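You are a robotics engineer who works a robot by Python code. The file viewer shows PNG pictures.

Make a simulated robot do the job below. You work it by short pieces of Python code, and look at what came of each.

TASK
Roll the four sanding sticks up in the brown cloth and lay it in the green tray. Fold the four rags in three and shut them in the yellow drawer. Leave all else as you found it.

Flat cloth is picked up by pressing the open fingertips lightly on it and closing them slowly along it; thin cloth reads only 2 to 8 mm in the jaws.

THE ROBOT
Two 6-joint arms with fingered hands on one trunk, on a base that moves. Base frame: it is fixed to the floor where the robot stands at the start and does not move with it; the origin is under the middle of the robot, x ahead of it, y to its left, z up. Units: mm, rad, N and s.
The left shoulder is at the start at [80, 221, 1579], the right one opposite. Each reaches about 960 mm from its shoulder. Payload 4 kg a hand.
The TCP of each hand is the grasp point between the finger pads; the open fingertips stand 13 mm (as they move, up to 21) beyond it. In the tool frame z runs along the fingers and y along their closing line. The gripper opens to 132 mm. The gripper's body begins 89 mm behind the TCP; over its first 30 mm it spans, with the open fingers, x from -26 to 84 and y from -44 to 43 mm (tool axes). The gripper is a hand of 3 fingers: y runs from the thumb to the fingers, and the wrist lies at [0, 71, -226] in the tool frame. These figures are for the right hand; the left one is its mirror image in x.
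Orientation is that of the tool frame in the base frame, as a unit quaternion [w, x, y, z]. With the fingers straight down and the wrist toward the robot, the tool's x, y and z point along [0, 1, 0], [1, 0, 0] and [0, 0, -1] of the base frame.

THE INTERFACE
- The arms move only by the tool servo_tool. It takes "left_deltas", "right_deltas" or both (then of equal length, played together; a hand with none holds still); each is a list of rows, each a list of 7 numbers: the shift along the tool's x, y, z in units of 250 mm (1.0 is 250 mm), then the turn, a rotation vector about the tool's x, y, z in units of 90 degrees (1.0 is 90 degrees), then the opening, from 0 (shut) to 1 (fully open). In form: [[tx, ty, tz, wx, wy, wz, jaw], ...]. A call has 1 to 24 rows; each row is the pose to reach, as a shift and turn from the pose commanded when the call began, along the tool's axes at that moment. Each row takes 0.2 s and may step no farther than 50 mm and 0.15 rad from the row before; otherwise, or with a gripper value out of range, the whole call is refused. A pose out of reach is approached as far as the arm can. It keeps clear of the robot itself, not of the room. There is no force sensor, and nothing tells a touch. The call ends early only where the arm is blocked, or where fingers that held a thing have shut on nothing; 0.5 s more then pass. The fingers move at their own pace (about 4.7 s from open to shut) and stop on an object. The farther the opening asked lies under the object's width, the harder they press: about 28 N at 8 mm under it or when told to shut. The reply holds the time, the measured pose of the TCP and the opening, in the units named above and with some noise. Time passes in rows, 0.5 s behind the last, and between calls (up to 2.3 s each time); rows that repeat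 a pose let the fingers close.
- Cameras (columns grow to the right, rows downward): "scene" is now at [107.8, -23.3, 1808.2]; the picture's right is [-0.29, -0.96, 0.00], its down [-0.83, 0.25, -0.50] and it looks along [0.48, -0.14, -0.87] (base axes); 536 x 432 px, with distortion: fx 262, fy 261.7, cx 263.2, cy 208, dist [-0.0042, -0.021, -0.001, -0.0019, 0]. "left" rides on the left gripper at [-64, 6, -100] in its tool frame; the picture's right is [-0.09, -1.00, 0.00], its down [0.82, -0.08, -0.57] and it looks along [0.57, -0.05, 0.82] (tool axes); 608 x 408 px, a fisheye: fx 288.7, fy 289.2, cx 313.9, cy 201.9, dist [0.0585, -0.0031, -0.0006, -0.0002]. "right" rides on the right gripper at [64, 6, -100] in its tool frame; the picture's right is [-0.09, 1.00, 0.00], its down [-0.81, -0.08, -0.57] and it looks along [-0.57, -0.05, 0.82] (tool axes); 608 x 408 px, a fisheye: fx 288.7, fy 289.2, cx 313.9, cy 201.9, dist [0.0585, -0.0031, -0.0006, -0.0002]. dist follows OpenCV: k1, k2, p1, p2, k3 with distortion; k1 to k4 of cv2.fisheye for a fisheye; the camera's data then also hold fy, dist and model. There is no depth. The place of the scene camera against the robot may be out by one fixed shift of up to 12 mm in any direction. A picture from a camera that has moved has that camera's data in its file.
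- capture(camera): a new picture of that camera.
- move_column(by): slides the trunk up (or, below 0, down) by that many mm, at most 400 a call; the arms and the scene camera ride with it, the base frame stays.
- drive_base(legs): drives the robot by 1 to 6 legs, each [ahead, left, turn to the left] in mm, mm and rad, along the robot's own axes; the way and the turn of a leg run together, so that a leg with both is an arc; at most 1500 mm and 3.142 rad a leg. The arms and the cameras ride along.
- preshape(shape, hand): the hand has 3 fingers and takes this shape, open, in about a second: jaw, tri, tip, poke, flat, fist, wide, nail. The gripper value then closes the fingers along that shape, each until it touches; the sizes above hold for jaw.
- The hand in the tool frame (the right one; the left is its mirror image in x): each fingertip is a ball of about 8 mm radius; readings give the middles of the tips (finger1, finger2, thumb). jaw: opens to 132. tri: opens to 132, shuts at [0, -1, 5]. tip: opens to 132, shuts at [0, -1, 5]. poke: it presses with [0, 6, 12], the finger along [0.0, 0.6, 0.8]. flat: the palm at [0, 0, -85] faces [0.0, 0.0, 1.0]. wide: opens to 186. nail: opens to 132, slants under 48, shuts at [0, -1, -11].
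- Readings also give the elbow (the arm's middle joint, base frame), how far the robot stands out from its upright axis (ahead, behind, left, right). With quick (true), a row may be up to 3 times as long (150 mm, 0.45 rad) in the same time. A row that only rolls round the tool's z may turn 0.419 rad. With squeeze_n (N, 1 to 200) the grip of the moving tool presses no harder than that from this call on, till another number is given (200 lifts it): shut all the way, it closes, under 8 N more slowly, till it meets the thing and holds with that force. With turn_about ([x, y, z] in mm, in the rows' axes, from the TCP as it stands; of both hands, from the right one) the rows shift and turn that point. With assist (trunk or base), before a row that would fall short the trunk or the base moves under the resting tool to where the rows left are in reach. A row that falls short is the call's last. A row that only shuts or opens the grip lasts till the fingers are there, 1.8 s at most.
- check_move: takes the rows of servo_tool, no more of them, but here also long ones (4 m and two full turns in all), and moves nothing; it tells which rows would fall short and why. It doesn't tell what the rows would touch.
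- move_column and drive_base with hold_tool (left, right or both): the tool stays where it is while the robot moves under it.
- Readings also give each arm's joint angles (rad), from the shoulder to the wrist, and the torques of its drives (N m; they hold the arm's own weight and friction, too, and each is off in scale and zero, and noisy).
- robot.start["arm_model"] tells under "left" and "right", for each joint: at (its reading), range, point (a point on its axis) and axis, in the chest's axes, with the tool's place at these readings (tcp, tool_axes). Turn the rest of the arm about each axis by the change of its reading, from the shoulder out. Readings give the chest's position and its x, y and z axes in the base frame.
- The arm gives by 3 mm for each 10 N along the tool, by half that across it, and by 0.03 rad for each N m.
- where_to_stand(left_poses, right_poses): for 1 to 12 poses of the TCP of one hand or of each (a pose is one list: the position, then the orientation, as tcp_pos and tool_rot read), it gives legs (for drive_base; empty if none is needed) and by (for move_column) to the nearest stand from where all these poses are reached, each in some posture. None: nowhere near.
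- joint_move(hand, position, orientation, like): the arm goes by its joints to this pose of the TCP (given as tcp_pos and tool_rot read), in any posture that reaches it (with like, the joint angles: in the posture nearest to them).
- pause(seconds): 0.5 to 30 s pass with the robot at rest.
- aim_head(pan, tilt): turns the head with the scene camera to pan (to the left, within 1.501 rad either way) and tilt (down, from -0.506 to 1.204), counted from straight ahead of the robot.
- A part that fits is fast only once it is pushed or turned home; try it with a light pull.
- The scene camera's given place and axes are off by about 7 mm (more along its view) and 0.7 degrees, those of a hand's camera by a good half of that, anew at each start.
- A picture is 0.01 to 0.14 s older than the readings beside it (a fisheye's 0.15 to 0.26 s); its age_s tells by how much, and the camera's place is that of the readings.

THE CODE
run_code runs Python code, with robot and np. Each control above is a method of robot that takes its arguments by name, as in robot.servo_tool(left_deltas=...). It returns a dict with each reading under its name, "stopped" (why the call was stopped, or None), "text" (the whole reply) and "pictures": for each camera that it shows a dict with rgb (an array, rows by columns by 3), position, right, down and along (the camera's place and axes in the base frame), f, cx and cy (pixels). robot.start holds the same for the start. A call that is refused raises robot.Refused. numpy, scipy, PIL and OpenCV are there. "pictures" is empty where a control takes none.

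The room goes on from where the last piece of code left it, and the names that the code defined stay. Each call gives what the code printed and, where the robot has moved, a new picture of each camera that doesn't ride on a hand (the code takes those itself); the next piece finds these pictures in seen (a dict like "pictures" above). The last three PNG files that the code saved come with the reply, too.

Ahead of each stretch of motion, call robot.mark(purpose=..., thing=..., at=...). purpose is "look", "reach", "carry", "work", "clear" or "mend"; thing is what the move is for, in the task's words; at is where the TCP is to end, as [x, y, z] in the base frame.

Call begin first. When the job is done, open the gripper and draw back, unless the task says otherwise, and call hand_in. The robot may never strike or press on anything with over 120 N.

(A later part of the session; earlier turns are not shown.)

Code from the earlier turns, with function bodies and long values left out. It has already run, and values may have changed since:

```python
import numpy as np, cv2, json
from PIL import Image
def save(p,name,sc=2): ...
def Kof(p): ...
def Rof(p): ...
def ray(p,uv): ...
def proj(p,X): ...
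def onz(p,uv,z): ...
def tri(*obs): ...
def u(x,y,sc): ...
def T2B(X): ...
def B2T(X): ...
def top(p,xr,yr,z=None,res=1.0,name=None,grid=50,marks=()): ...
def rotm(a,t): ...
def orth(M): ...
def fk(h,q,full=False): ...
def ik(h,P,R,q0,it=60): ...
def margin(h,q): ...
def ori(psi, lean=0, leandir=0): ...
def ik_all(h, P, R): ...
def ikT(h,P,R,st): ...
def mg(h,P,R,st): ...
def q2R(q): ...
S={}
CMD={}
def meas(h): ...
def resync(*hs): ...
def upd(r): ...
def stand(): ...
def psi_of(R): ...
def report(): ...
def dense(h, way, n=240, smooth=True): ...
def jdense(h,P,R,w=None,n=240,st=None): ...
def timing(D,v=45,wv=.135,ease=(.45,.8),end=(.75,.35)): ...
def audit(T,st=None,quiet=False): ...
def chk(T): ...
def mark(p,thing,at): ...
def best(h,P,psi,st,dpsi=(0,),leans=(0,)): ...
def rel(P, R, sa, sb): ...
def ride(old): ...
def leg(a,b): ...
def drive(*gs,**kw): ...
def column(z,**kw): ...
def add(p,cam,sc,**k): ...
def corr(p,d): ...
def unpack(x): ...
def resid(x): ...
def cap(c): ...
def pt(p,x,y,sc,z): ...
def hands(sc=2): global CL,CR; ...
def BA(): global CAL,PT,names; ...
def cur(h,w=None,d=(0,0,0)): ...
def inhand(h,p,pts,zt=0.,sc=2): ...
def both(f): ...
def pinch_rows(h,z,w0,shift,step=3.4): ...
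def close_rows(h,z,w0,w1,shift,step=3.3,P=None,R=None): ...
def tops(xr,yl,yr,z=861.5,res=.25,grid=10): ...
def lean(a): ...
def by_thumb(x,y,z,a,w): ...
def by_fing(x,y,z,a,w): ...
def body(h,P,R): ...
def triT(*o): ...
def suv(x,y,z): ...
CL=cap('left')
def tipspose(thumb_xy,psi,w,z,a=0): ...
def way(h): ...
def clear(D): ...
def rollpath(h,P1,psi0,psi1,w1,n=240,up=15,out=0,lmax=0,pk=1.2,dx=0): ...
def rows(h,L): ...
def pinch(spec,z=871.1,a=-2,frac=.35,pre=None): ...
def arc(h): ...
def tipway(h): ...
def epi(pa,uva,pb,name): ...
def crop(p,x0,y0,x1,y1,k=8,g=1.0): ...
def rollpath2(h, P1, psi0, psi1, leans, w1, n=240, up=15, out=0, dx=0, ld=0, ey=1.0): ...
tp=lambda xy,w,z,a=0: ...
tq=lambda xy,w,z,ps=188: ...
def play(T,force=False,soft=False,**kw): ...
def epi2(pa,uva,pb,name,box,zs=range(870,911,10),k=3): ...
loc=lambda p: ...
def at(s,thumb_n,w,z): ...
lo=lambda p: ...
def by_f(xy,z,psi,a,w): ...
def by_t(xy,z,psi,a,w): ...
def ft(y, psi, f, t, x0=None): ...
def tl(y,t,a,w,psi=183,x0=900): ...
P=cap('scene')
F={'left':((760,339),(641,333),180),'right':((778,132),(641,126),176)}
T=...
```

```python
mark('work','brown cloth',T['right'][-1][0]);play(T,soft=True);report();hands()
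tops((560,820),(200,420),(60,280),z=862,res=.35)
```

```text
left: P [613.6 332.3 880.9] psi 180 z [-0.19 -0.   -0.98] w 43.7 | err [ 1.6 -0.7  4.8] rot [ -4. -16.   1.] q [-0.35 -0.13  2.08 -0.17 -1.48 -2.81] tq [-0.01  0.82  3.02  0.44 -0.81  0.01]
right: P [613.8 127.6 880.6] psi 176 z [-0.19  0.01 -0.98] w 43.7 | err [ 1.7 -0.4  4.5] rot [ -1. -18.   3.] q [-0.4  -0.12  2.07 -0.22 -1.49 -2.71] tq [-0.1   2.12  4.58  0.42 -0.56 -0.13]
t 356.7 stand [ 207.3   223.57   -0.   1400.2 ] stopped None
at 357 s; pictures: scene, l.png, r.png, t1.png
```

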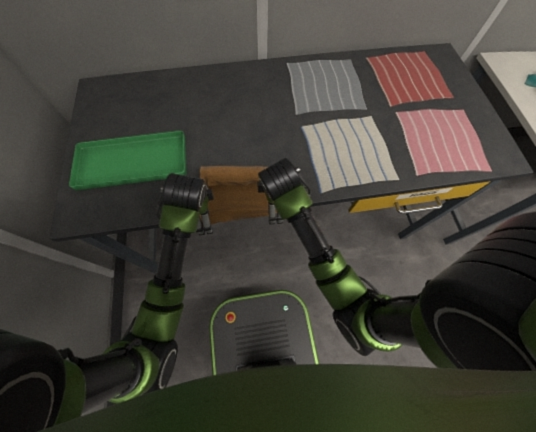

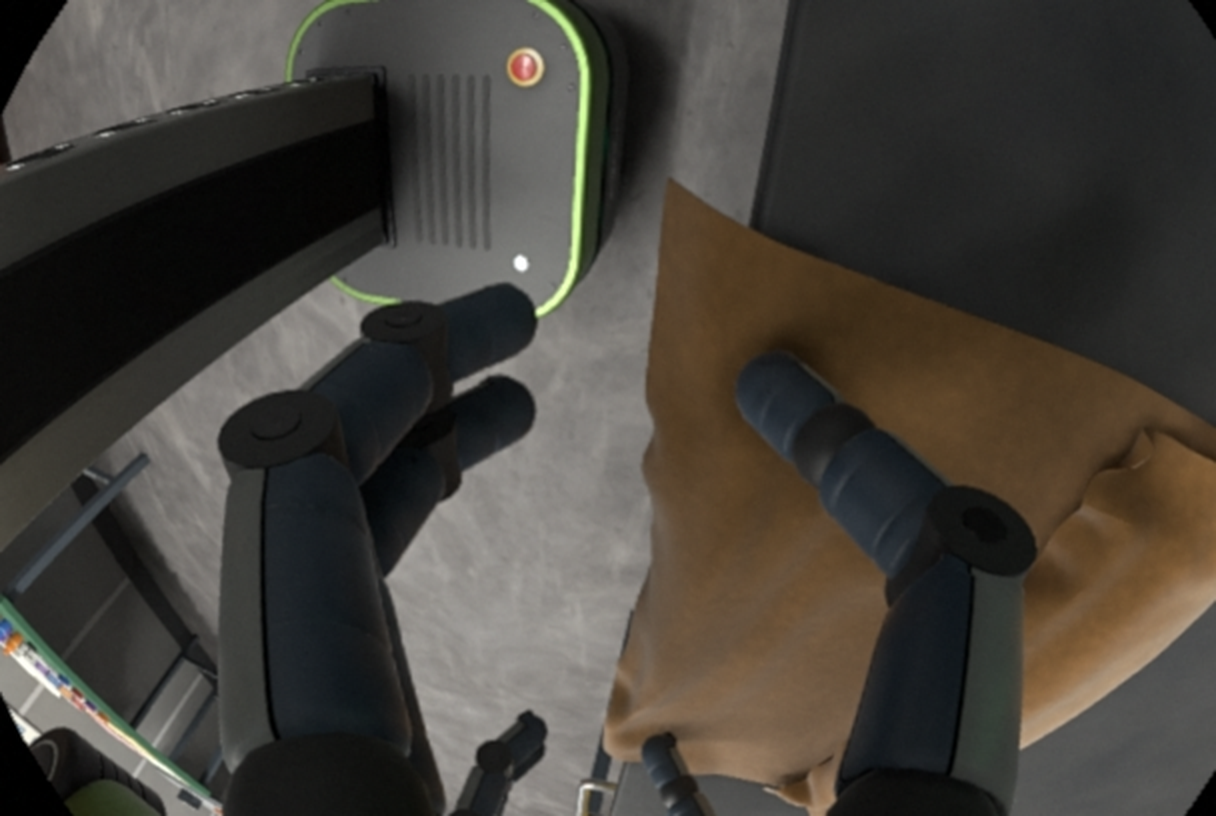

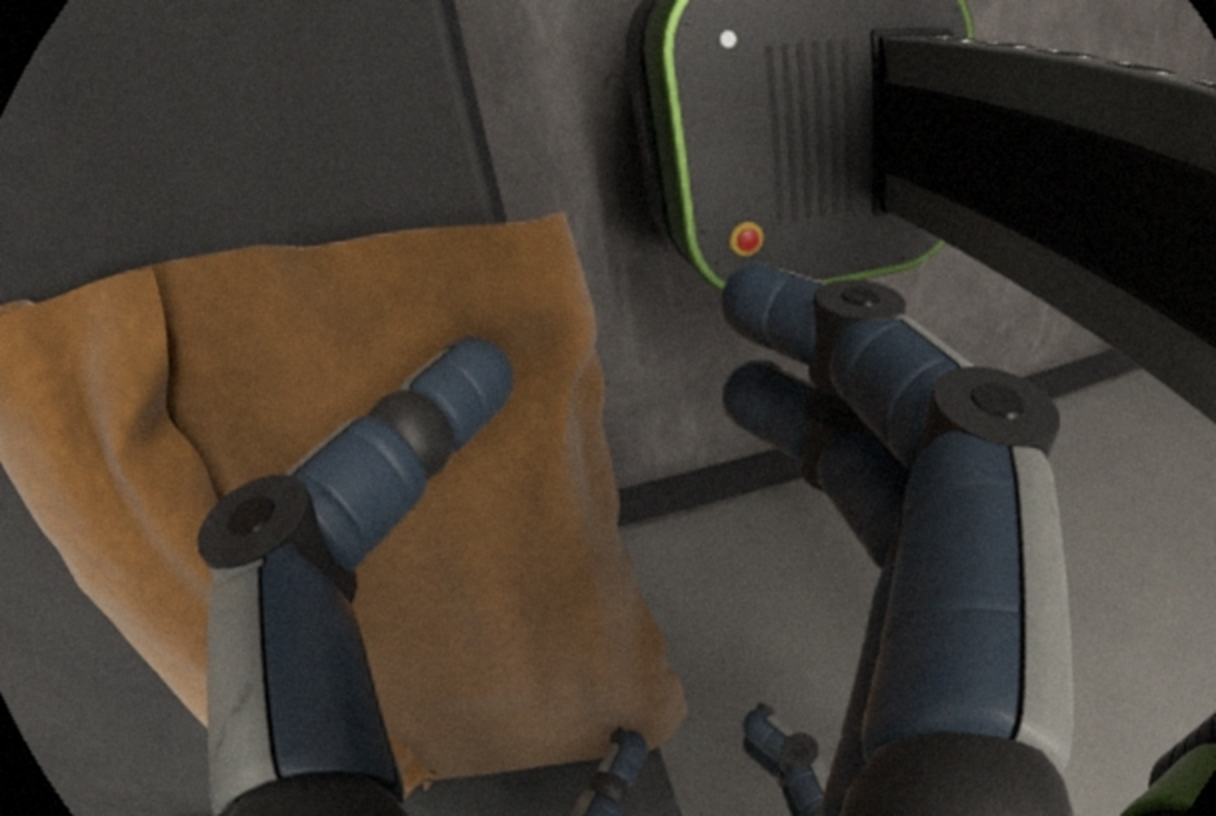

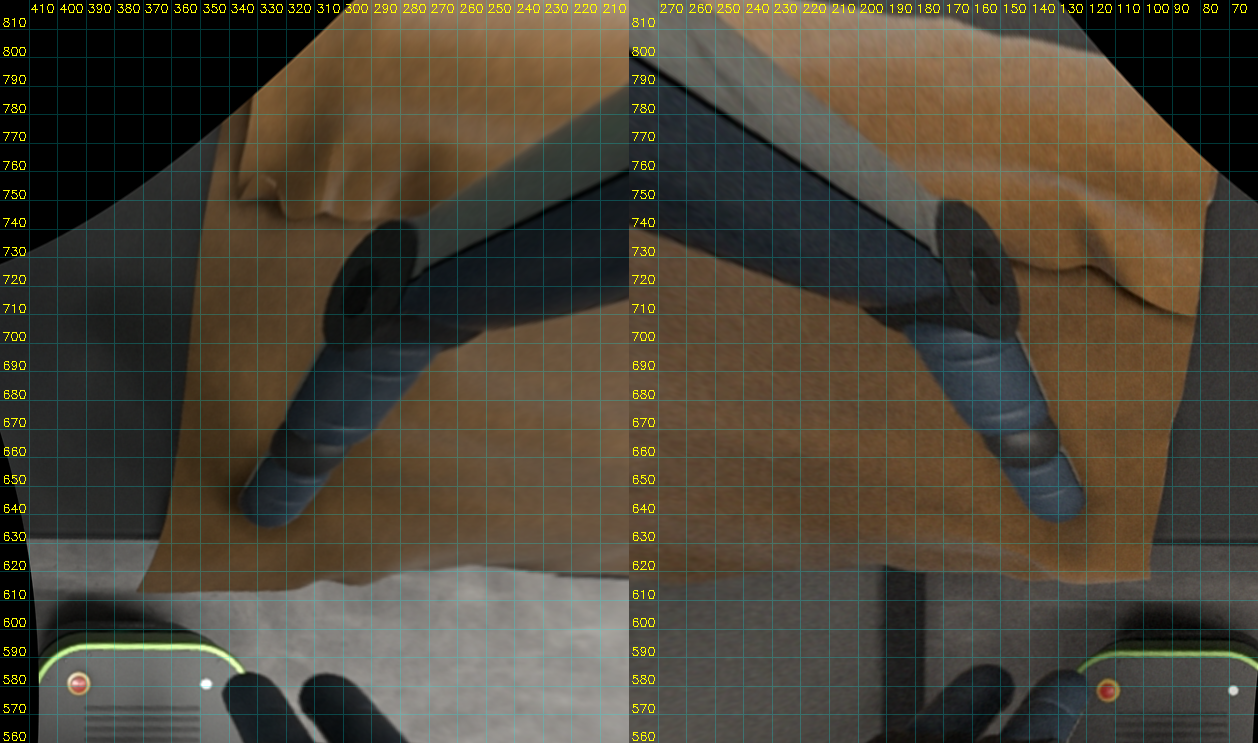

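```python
print('L corner',triT((CL,u(670,178,2)),(CR,u(686,714,2))),'R corner',triT((CR,u(566,212,2)),(CL,u(603,745,2))))
Image.fromarray(np.hstack([crop(CL,540,580,780,816,5,.6),crop(CR,560,580,800,816,5,.6)])).save('c1.png')
for h in('left','right'): print(np.round(B2T(np.array(S[h+'_fingertips']))))
```

```text
L corner (array([612.45, 368.56, 845.85]), array([0.7, 0.7])) R corner (array([616.37,  97.58, 863.54]), array([0.7, 0.7]))
[[ -6.  31.   5.]
 [ 17.  27.   5.]
 [ -6. -31.   4.]]
[[ 18.  27.   5.]
 [ -6.  31.   6.]
 [ -7. -30.   4.]]
at 357 s; pictures: c1.png
```

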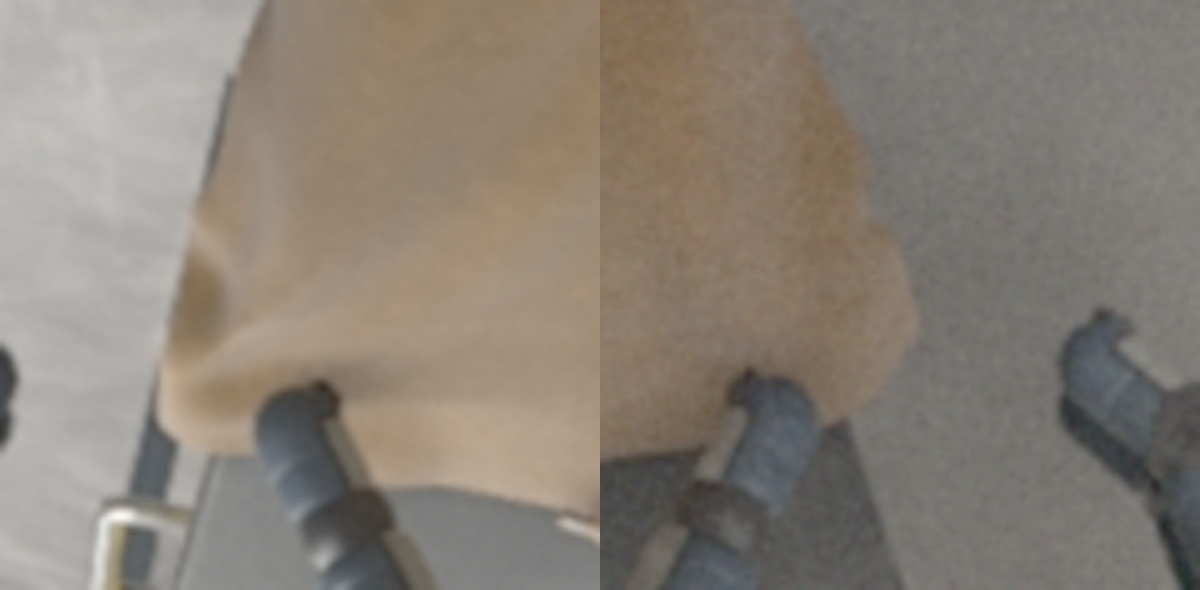

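```python
T={}
for h,y,ps,tx in(('left',333,178,642.),('right',127,175,652.)):
    L=[];t0=641.
    for i,a in enumerate(np.linspace(-12,52,10)[1:]):
        x=t0+(tx-t0)*min(1,(i+1)/4);z=866+min(3.5,max(0,i-3)*.8)
        L.append(by_t((x,y),z,ps,a,44+(3 if h=='right' else 0)*min(1,i/4)))
    c,s_=np.cos(np.radians(53)),np.sin(np.radians(53))
    for fx,sp in(((611,60) if h=='left' else(616,61)),(616,55.5),(618.5,50),(619,44.5),(619,39),(619,33.5),(619,28),(619,22.5),(619.5,17),(619.5,17),(619.5,17)):
        L.append(ft(y,ps,(fx,871.3-sp*s_),(fx+sp*c,871.3),641))
    T[h]=L
audit(T);print([(np.round(p[0]).tolist(),round(p[2])) for p in T['right']]);print(np.round(body('left',*T['left'][8][:2])));chk(T)
```

```text
left 20 rows; margin 0.19 at 0 [-0.38 -0.2   2.11 -0.2  -1.33 -2.81] max joint step 0.34 elbow min 1.84
right 20 rows; margin 0.36 at 0 [-0.44 -0.17  2.08 -0.3  -1.37 -2.64] max joint step 0.24 elbow min 1.79
[([614.0, 130.0, 873.0], 44), ([616.0, 130.0, 869.0], 45), ([618.0, 130.0, 865.0], 46), ([621.0, 130.0, 861.0], 46), ([621.0, 130.0, 858.0], 47), ([623.0, 130.0, 855.0], 47), ([624.0, 129.0, 852.0], 47), ([627.0, 129.0, 849.0], 47), ([629.0, 129.0, 847.0], 47), ([631.0, 128.0, 850.0], 44), ([629.0, 128.0, 852.0], 39), ([630.0, 128.0, 854.0], 33), ([629.0, 128.0, 856.0], 28), ([627.0, 128.0, 859.0], 22), ([626.0, 128.0, 861.0], 16), ([624.0, 128.0, 863.0], 11), ([622.0, 129.0, 865.0], 6), ([621.0, 129.0, 867.0], 0), ([621.0, 129.0, 867.0], 0), ([621.0, 129.0, 867.0], 0)]
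[[606. 334. 821.]
 [642. 333. 868.]
 [551. 336. 832.]
 [618. 334. 919.]
 [540. 407. 905.]
 [533. 337. 916.]
 [398. 342. 931.]]
every row is in reach
left fingertips at the last pose, as now bent (base frame): [[526.0, 458.0, 841.0], [530.0, 434.0, 841.0], [566.0, 453.0, 889.0]]
right fingertips at the last pose, as now bent (base frame): [[569.0, 234.0, 842.0], [567.0, 258.0, 841.0], [606.0, 250.0, 889.0]]
at 357 s; pictures: scene
```

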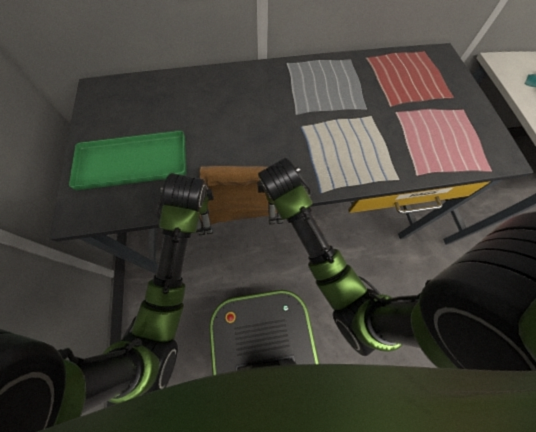

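```python
mark('reach','brown cloth',T['right'][-1][0]);T2={h:T[h][9:] for h in T};play({h:T[h][:9] for h in T},soft=True);report();hands()
```

```text
left: P [619.5 334.1 847.8] psi 178 z [ 0.79 -0.03 -0.61] w 43.9 | err [-0.6  0.4 -0.1] rot [ 2. -4.  1.] q [-0.74 -0.56  1.85 -1.94 -0.78 -1.12] tq [ 0.91 -1.19  6.93 -0.56 -0.29 -0.01]
right: P [628.1 128.9 847.9] psi 175 z [ 0.78 -0.06 -0.62] w 45.8 | err [-1.1 -0.1  1.2] rot [1. 2. 4.] q [-0.88 -0.47  1.8  -1.77 -0.99 -1.26] tq [ 0.13  0.62  9.33 -1.06 -0.12 -0.02]
t 360.2 stand [ 206.99  223.53   -0.   1400.1 ] stopped None
at 360 s; pictures: scene, l.png, r.png
```

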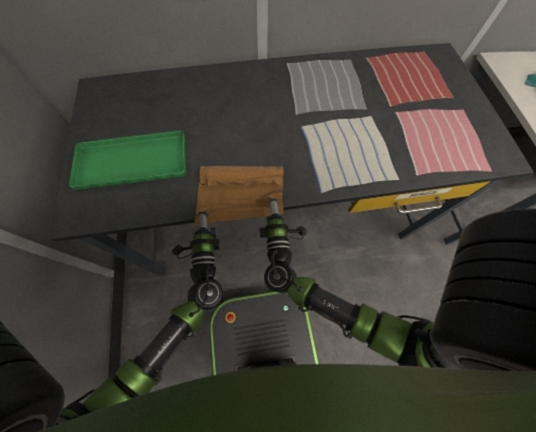

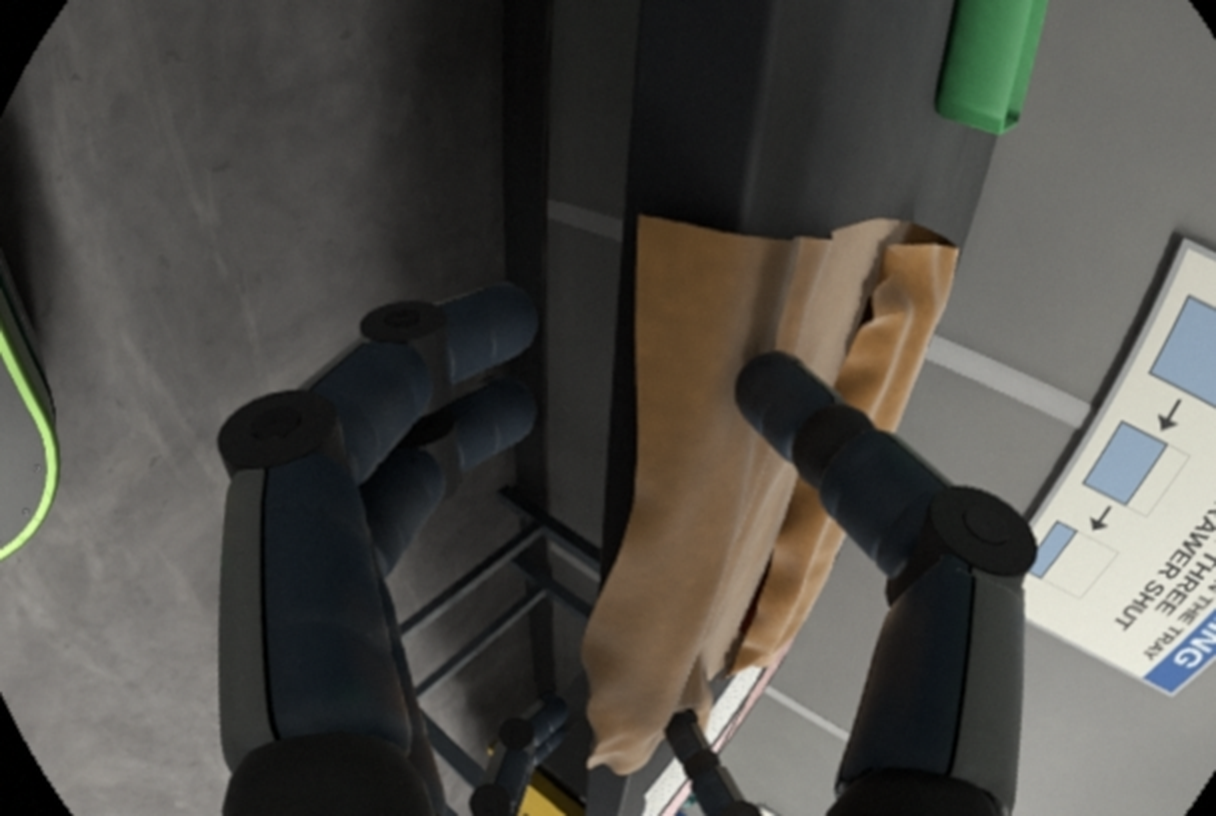

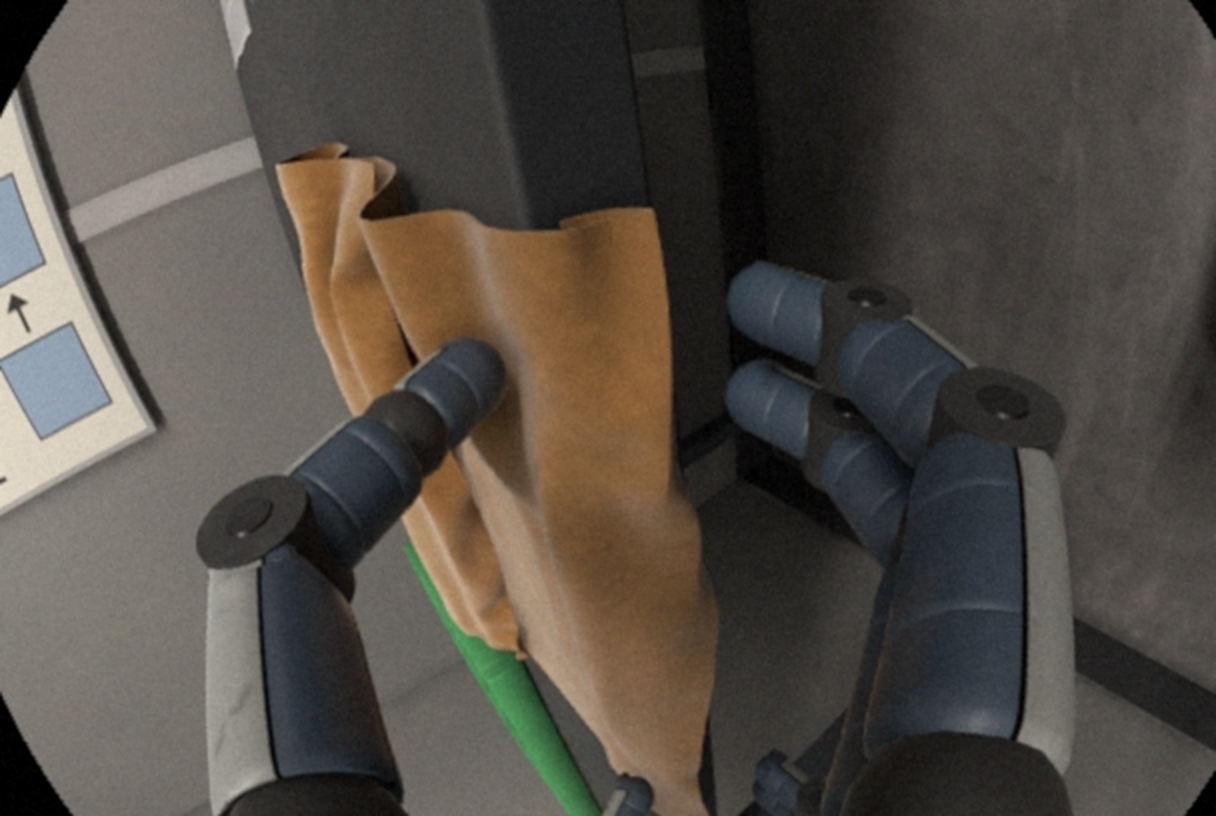

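```python
mark('reach','near edge of the brown cloth',(621,230,867))
r=play(T2,soft=True,squeeze_n=25)
report()
hands()
```

```text
left: P [620.4 333.7 867.5] psi 178 z [ 0.76 -0.03 -0.64] w 4.7 | err [-0.8  0.1  0.1] rot [-1. -4. -0.] q [-0.73 -0.58  1.94 -1.81 -0.72 -1.26] tq [ 0.34 -1.42  7.11 -0.53 -0.28  0.04]
right: P [619.7 128.8 868.1] psi 175 z [ 0.76 -0.06 -0.65] w 0.0 | err [-1.5  0.1  0.7] rot [ 1. -1.  4.] q [-0.89 -0.5   1.91 -1.67 -0.98 -1.38] tq [ 0.08 -0.05  9.56 -0.86 -0.09 -0.08]
t 363.0 stand [ 206.97  223.43   -0.   1400.1 ] stopped None
at 363 s; pictures: scene, l.png, r.png
```

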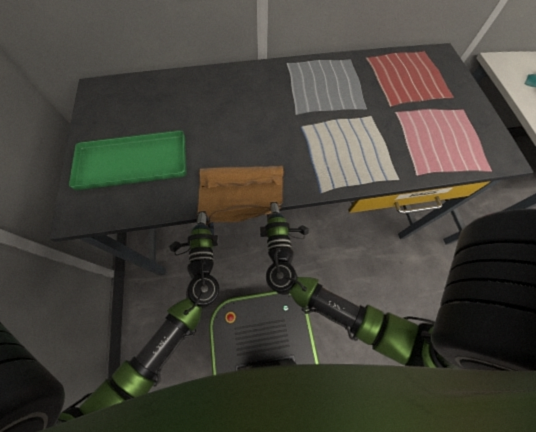

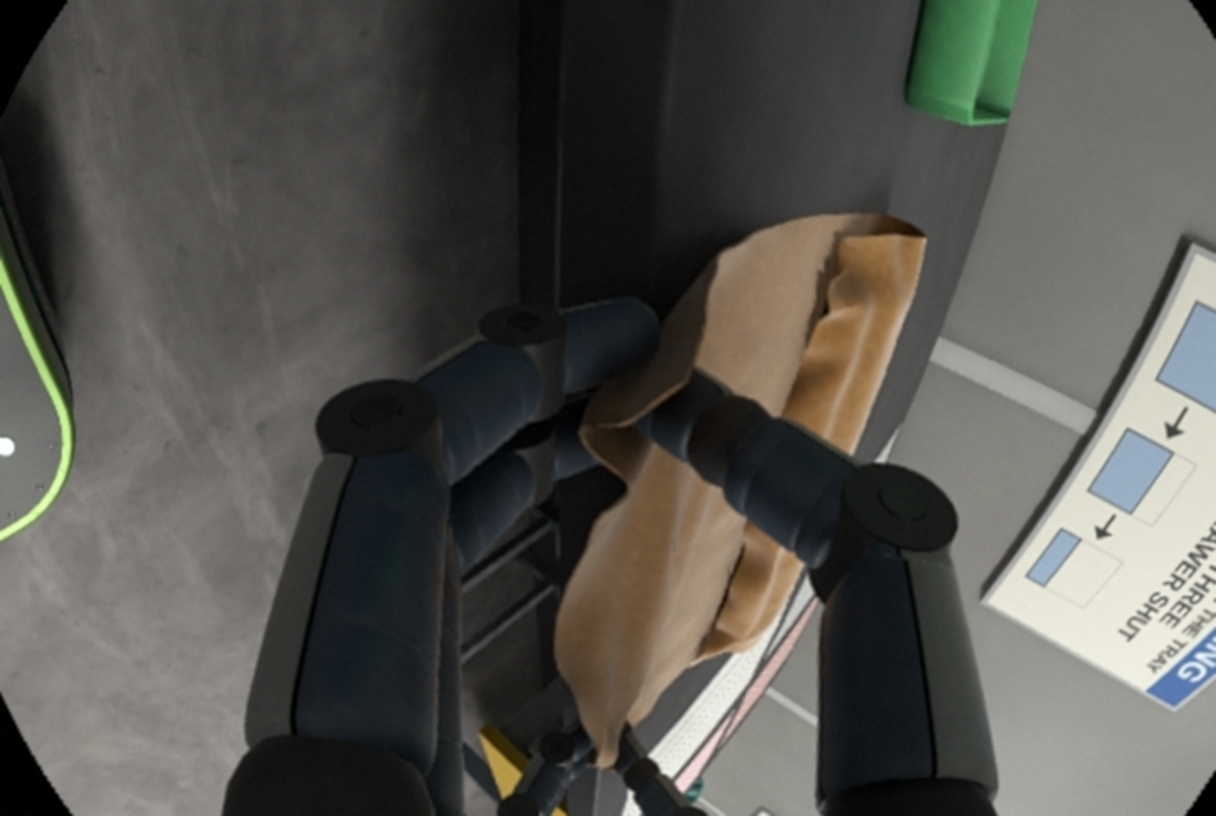

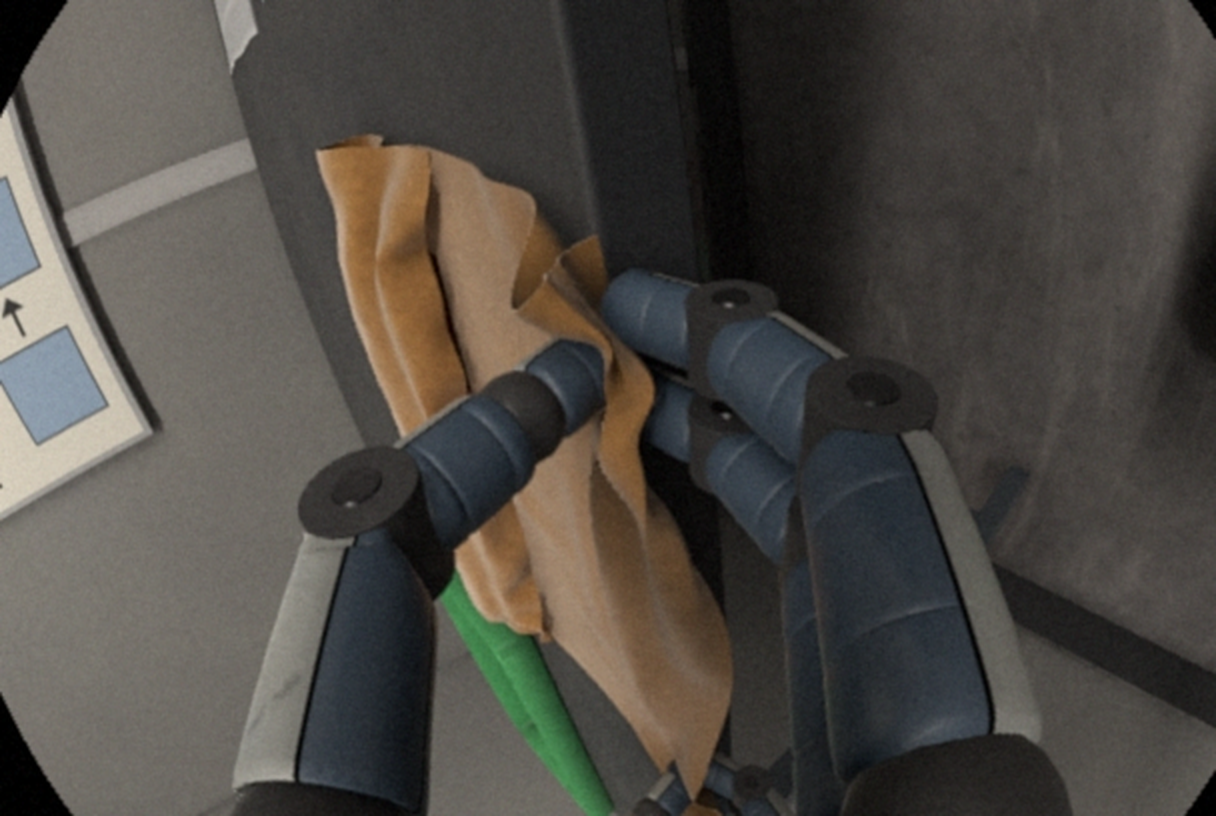

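```python
p=cap('scene')
top(p,(580,880),(50,420),z=870,res=3,name='t2.png',grid=50)
print(S.keys() if isinstance(S,dict) else type(S))
for k in S:
    if k not in('text','pictures'): print(k, S[k])
import inspect
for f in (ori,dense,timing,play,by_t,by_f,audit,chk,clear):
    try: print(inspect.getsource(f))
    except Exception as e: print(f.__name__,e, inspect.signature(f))
```

```text
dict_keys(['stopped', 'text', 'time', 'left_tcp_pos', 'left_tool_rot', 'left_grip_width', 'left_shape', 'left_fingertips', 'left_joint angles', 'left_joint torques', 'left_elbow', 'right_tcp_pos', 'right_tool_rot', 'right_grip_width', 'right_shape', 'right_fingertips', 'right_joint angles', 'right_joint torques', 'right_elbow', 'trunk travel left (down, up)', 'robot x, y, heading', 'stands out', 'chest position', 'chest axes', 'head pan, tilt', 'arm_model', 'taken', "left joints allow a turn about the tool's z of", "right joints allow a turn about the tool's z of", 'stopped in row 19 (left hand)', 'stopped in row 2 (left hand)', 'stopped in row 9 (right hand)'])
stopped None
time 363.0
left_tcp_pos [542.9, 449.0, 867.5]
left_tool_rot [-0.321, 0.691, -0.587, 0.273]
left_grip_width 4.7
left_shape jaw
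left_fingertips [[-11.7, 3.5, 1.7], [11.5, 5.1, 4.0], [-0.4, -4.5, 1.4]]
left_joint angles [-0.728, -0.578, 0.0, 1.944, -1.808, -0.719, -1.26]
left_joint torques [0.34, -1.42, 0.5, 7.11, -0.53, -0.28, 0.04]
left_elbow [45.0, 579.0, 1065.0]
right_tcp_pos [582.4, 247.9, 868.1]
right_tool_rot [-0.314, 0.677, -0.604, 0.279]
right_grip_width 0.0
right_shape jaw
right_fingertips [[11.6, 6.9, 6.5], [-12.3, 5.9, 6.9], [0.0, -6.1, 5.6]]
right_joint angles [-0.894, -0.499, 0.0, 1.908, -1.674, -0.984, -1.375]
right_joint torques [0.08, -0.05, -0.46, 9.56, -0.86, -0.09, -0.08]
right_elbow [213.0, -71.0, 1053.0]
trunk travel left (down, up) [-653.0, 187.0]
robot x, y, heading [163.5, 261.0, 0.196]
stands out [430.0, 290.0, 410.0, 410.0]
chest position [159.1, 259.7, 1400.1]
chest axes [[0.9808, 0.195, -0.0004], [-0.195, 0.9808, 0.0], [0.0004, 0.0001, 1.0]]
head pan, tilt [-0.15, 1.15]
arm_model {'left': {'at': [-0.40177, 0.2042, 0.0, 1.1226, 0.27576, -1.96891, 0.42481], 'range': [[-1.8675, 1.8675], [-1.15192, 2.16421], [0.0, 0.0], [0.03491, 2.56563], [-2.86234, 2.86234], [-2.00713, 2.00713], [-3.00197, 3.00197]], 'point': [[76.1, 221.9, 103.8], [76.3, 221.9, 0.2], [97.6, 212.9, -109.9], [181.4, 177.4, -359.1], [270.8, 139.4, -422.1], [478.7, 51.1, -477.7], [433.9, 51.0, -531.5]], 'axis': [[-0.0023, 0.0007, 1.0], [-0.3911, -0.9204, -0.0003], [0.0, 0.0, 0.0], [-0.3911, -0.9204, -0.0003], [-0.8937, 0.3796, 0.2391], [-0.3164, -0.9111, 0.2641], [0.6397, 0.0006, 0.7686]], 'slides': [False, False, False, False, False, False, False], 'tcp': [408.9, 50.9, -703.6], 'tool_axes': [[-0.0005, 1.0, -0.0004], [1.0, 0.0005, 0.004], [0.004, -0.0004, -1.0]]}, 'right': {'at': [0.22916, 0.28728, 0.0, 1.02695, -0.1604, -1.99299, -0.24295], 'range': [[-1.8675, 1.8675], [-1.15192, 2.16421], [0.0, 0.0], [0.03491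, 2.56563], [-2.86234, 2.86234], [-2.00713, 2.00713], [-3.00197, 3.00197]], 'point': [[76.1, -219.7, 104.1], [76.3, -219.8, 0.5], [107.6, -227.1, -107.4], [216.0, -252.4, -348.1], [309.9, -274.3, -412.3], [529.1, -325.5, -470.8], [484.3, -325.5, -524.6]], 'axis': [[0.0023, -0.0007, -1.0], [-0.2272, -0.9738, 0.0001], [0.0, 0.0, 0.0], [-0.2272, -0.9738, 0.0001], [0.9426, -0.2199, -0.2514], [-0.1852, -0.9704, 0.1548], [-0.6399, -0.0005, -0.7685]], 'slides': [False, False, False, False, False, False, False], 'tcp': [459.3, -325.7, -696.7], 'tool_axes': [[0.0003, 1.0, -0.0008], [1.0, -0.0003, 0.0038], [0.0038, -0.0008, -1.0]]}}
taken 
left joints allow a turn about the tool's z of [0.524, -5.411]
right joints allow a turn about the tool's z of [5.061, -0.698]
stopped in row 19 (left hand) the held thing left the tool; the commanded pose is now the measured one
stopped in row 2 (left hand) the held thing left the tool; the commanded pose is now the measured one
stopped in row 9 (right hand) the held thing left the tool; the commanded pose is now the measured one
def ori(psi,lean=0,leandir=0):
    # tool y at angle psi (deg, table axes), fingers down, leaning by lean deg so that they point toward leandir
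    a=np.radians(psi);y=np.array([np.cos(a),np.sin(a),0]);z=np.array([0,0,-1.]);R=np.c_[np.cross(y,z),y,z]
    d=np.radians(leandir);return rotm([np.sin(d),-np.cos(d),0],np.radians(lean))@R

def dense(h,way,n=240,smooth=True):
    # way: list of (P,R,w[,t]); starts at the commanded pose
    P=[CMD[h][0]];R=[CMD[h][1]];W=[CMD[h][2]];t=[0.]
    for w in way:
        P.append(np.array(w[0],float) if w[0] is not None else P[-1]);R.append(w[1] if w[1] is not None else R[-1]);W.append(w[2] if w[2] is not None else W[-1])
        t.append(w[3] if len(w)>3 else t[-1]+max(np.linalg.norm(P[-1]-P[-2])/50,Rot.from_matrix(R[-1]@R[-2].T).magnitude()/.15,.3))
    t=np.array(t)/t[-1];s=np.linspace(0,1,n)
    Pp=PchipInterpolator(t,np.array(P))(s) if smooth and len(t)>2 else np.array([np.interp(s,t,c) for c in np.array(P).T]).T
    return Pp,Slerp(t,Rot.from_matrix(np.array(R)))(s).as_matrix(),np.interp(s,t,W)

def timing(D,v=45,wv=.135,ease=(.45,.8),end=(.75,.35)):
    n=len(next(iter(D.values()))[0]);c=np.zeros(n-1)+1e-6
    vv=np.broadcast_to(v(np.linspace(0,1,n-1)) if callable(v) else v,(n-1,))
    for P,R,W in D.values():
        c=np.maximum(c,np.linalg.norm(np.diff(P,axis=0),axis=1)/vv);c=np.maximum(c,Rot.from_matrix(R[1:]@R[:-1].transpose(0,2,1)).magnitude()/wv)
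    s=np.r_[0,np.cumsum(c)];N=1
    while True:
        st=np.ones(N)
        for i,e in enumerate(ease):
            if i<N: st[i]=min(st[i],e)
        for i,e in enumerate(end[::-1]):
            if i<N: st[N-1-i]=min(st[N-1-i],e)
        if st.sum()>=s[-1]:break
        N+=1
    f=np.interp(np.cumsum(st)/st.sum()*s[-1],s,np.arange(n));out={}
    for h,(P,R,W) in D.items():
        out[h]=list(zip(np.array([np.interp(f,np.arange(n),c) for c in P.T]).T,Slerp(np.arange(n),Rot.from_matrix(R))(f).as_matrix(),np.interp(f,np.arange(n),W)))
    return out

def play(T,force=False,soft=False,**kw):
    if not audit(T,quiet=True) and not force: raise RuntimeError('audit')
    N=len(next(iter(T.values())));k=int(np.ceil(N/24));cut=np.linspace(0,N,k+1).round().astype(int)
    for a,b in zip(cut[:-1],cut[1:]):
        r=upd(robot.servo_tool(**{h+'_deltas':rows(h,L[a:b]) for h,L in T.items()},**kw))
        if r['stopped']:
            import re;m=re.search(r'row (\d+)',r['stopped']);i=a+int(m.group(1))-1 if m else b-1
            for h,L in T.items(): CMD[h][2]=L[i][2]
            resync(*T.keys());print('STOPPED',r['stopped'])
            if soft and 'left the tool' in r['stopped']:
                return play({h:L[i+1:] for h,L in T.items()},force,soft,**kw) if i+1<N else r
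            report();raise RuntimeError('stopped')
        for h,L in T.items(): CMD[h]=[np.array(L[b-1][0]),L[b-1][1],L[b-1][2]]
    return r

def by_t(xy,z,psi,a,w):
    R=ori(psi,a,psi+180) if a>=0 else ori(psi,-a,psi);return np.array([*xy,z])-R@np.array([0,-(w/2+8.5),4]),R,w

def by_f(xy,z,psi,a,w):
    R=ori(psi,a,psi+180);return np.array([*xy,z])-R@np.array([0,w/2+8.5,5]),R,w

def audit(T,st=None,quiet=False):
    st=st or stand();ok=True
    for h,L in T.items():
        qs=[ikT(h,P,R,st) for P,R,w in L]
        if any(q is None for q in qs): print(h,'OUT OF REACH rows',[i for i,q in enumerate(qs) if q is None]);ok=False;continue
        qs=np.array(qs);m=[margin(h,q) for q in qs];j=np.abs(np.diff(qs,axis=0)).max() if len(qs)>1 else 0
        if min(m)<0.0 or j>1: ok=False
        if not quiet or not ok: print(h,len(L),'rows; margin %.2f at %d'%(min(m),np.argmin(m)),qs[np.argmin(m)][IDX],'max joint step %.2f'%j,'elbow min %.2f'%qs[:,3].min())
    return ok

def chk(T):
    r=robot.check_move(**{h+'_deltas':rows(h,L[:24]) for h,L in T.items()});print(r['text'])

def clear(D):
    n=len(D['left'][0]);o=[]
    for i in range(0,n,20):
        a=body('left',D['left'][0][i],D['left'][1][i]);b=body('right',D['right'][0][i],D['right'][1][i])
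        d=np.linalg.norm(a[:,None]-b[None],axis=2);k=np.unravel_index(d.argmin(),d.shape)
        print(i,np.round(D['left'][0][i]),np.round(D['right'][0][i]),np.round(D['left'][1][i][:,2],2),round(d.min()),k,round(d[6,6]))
at 363 s; pictures: t2.png
```

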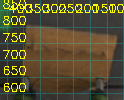

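```python
top(p,(580,880),(50,420),z=870,res=1/3,name='t2.png',grid=50)
```

```text
at 363 s; pictures: t2.png
```

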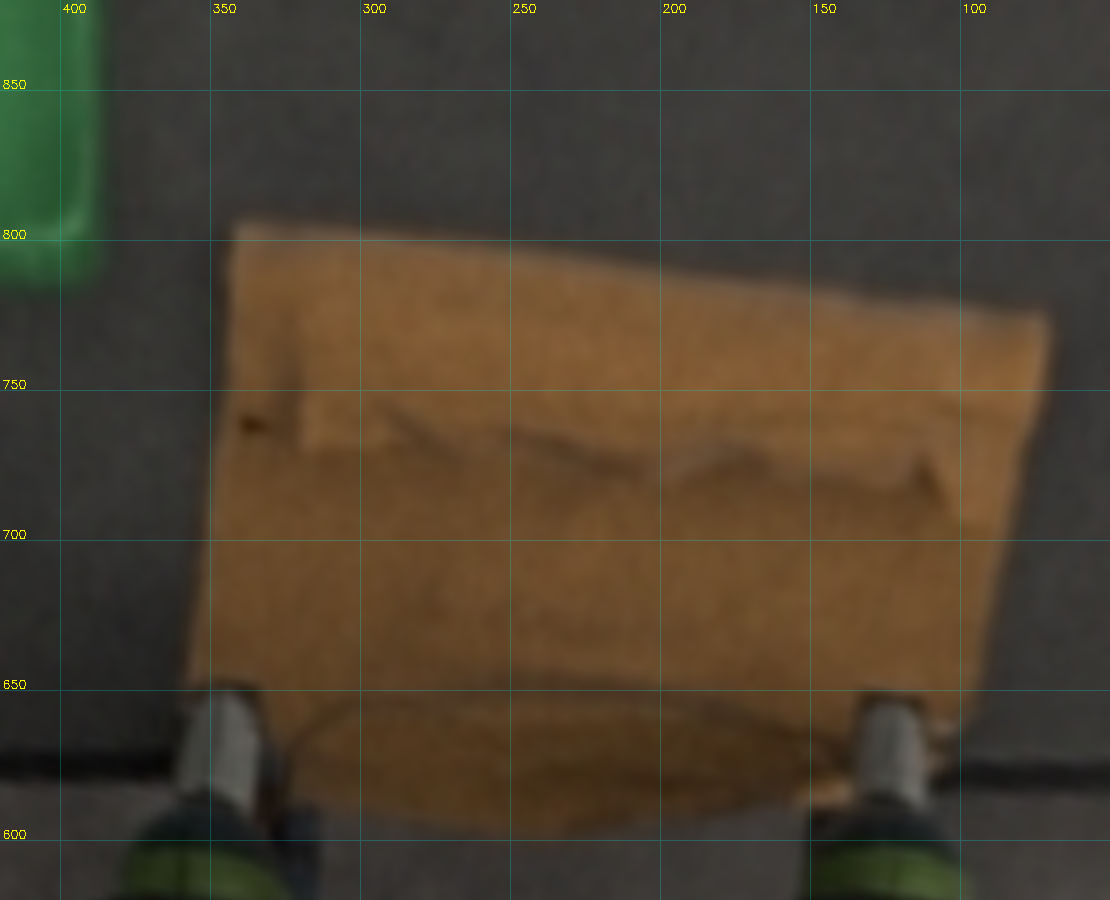

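```python
e1=np.array([.993,-.118,0]);e2=np.array([.118,.993,0]);ez=np.array([0,0,1.])
PV={'left':np.array([755,319,862.]),'right':np.array([731,116,862.])}
for st in [stand(),(260,223,0,1400),(300,223,0,1400),(300,223,0,1450),(260,223,0,1450),(207,223,0,1450),(300,223,0,1500)]:
    print(np.round(st))
    for h in PV:
        P=PV[h]+e1*88+ez*10
        print(h,[(psi,[round(mg(h,P,ori(psi,a,0),st),2) for a in (0,-10,-20,-30,-40)]) for psi in (173,177,180)])
```

```text
[ 207.  223.   -0. 1400.]
left [(173, [np.float64(0.01), np.float64(-0.01), np.float64(-0.03), np.float64(-0.04), -1]), (177, [np.float64(0.09), np.float64(0.07), np.float64(0.05), np.float64(0.03), -1]), (180, [np.float64(0.16), np.float64(0.12), np.float64(0.1), np.float64(0.09), -1])]
right [(173, [np.float64(0.24), np.float64(0.2), np.float64(0.17), np.float64(0.15), np.float64(0.14)]), (177, [np.float64(0.15), np.float64(0.12), np.float64(0.1), np.float64(0.08), np.float64(0.07)]), (180, [np.float64(0.09), np.float64(0.06), np.float64(0.05), np.float64(0.03), np.float64(0.02)])]
[ 260  223    0 1400]
left [(173, [np.float64(0.03), np.float64(0.01), np.float64(-0.0), np.float64(-0.01), np.float64(-0.02)]), (177, [np.float64(0.12), np.float64(0.08), np.float64(0.06), np.float64(0.05), np.float64(0.04)]), (180, [np.float64(0.18), np.float64(0.14), np.float64(0.12), np.float64(0.1), np.float64(0.09)])]
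right [(173, [np.float64(0.25), np.float64(0.21), np.float64(0.18), np.float64(0.16), np.float64(0.14)]), (177, [np.float64(0.17), np.float64(0.13), np.float64(0.11), np.float64(0.09), np.float64(0.08)]), (180, [np.float64(0.11), np.float64(0.08), np.float64(0.06), np.float64(0.05), np.float64(0.04)])]
[ 300  223    0 1400]
left [(173, [np.float64(0.06), np.float64(0.03), np.float64(0.01), np.float64(0.01), np.float64(-0.0)]), (177, [np.float64(0.14), np.float64(0.1), np.float64(0.08), np.float64(0.07), np.float64(0.06)]), (180, [np.float64(0.2), np.float64(0.16), np.float64(0.13), np.float64(0.11), np.float64(0.1)])]
right [(173, [np.float64(0.27), np.float64(0.22), np.float64(0.19), np.float64(0.16), np.float64(0.15)]), (177, [np.float64(0.19), np.float64(0.15), np.float64(0.12), np.float64(0.11), np.float64(0.09)]), (180, [np.float64(0.13), np.float64(0.1), np.float64(0.07), np.float64(0.06), np.float64(0.05)])]
[ 300  223    0 1450]
left [(173, [np.float64(0.08), np.float64(0.04), np.float64(0.02), np.float64(0.0), np.float64(-0.01)]), (177, [np.float64(0.17), np.float64(0.12), np.float64(0.09), np.float64(0.07), np.float64(0.05)]), (180, [np.float64(0.24), np.float64(0.18), np.float64(0.14), np.float64(0.12), np.float64(0.1)])]
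right [(173, [np.float64(0.32), np.float64(0.25), np.float64(0.21), np.float64(0.18), np.float64(0.16)]), (177, [np.float64(0.23), np.float64(0.17), np.float64(0.14), np.float64(0.11), np.float64(0.1)]), (180, [np.float64(0.16), np.float64(0.11), np.float64(0.08), np.float64(0.06), np.float64(0.05)])]
[ 260  223    0 1450]
left [(173, [np.float64(0.05), np.float64(0.02), np.float64(-0.0), np.float64(-0.02), np.float64(-0.04)]), (177, [np.float64(0.14), np.float64(0.1), np.float64(0.07), np.float64(0.05), np.float64(0.03)]), (180, [np.float64(0.21), np.float64(0.16), np.float64(0.13), np.float64(0.11), np.float64(0.09)])]
right [(173, [np.float64(0.3), np.float64(0.24), np.float64(0.2), np.float64(0.17), np.float64(0.15)]), (177, [np.float64(0.21), np.float64(0.16), np.float64(0.13), np.float64(0.1), np.float64(0.09)]), (180, [np.float64(0.14), np.float64(0.1), np.float64(0.07), np.float64(0.05), np.float64(0.04)])]
[ 207  223    0 1450]
left [(173, [np.float64(0.02), np.float64(-0.01), np.float64(-0.03), np.float64(-0.05), -1]), (177, [np.float64(0.12), np.float64(0.08), np.float64(0.05), np.float64(0.02), -1]), (180, [np.float64(0.19), np.float64(0.14), np.float64(0.12), np.float64(0.01), -1])]
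right [(173, [np.float64(0.28), np.float64(0.22), np.float64(0.19), np.float64(0.17), -1]), (177, [np.float64(0.19), np.float64(0.14), np.float64(0.11), np.float64(0.1), -1]), (180, [np.float64(0.12), np.float64(0.08), np.float64(0.06), np.float64(0.04), -1])]
[ 300  223    0 1500]
left [(173, [np.float64(0.1), np.float64(0.05), np.float64(0.02), np.float64(-0.01), np.float64(-0.03)]), (177, [np.float64(0.2), np.float64(0.14), np.float64(0.1), np.float64(0.07), np.float64(0.04)]), (180, [np.float64(0.28), np.float64(0.21), np.float64(0.16), np.float64(0.13), np.float64(0.1)])]
right [(173, [np.float64(0.37), np.float64(0.29), np.float64(0.23), np.float64(0.2), np.float64(0.17)]), (177, [np.float64(0.27), np.float64(0.2), np.float64(0.16), np.float64(0.13), np.float64(0.1)]), (180, [np.float64(0.2), np.float64(0.13), np.float64(0.1), np.float64(0.07), np.float64(0.05)])]
at 363 s; pictures: none, as the robot has not moved
```

```python
PSI={'left':178,'right':175}
def arcpt(h,phi,r,v=0,pv=None):
    f=np.radians(phi);return (PV[h] if pv is None else pv)+r*(-np.cos(f)*e1+np.sin(f)*ez)+v*e2
def oL(h,a): return ori(PSI[h],a,PSI[h]+180)
RR={'left':(133,130,128,127,126),'right':(113,115,117,118,118)}
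D={h:dense(h,[(arcpt(h,phi,r,(1 if h=='left' else -1)*v),oL(h,a),0) for phi,r,a,v in zip((10,25,45,65,80),RR[h],(52,50,42,28,16),(0,1,2,3,3))]) for h in PV}
T=timing(D,v=24,wv=.11);audit(T)
mark('work','outer flap of the brown cloth',arcpt('left',80,126))
play(T,soft=True,squeeze_n=25);report();hands()
```

```text
left 10 rows; margin 0.14 at 9 [-0.35 -0.01  2.17 -0.28 -1.22 -2.86] max joint step 0.37 elbow min 1.96
right 10 rows; margin 0.28 at 9 [-0.39 -0.07  2.2  -0.41 -1.25 -2.72] max joint step 0.27 elbow min 1.91
left: P [733.  324.3 986.4] psi 178 z [ 0.28 -0.01 -0.96] w 4.2 | err [-0.6 -0.3  0.3] rot [ 2. -6.  2.] q [-0.35 -0.02  2.19 -0.28 -1.22 -2.86] tq [ 1.1   8.61  6.8  -0.27  0.72 -0.07]
right: P [708.6 115.4 979.1] psi 175 z [ 0.27 -0.03 -0.96] w 0.0 | err [-1.7 -0.   0.9] rot [-3. -0.  2.] q [-0.41 -0.08  2.22 -0.42 -1.25 -2.72] tq [ 0.73  8.82  9.12 -0.8   0.54 -0.11]
t 365.9 stand [ 208.5   223.43   -0.   1400.1 ] stopped None
at 367 s; pictures: scene, l.png, r.png
```

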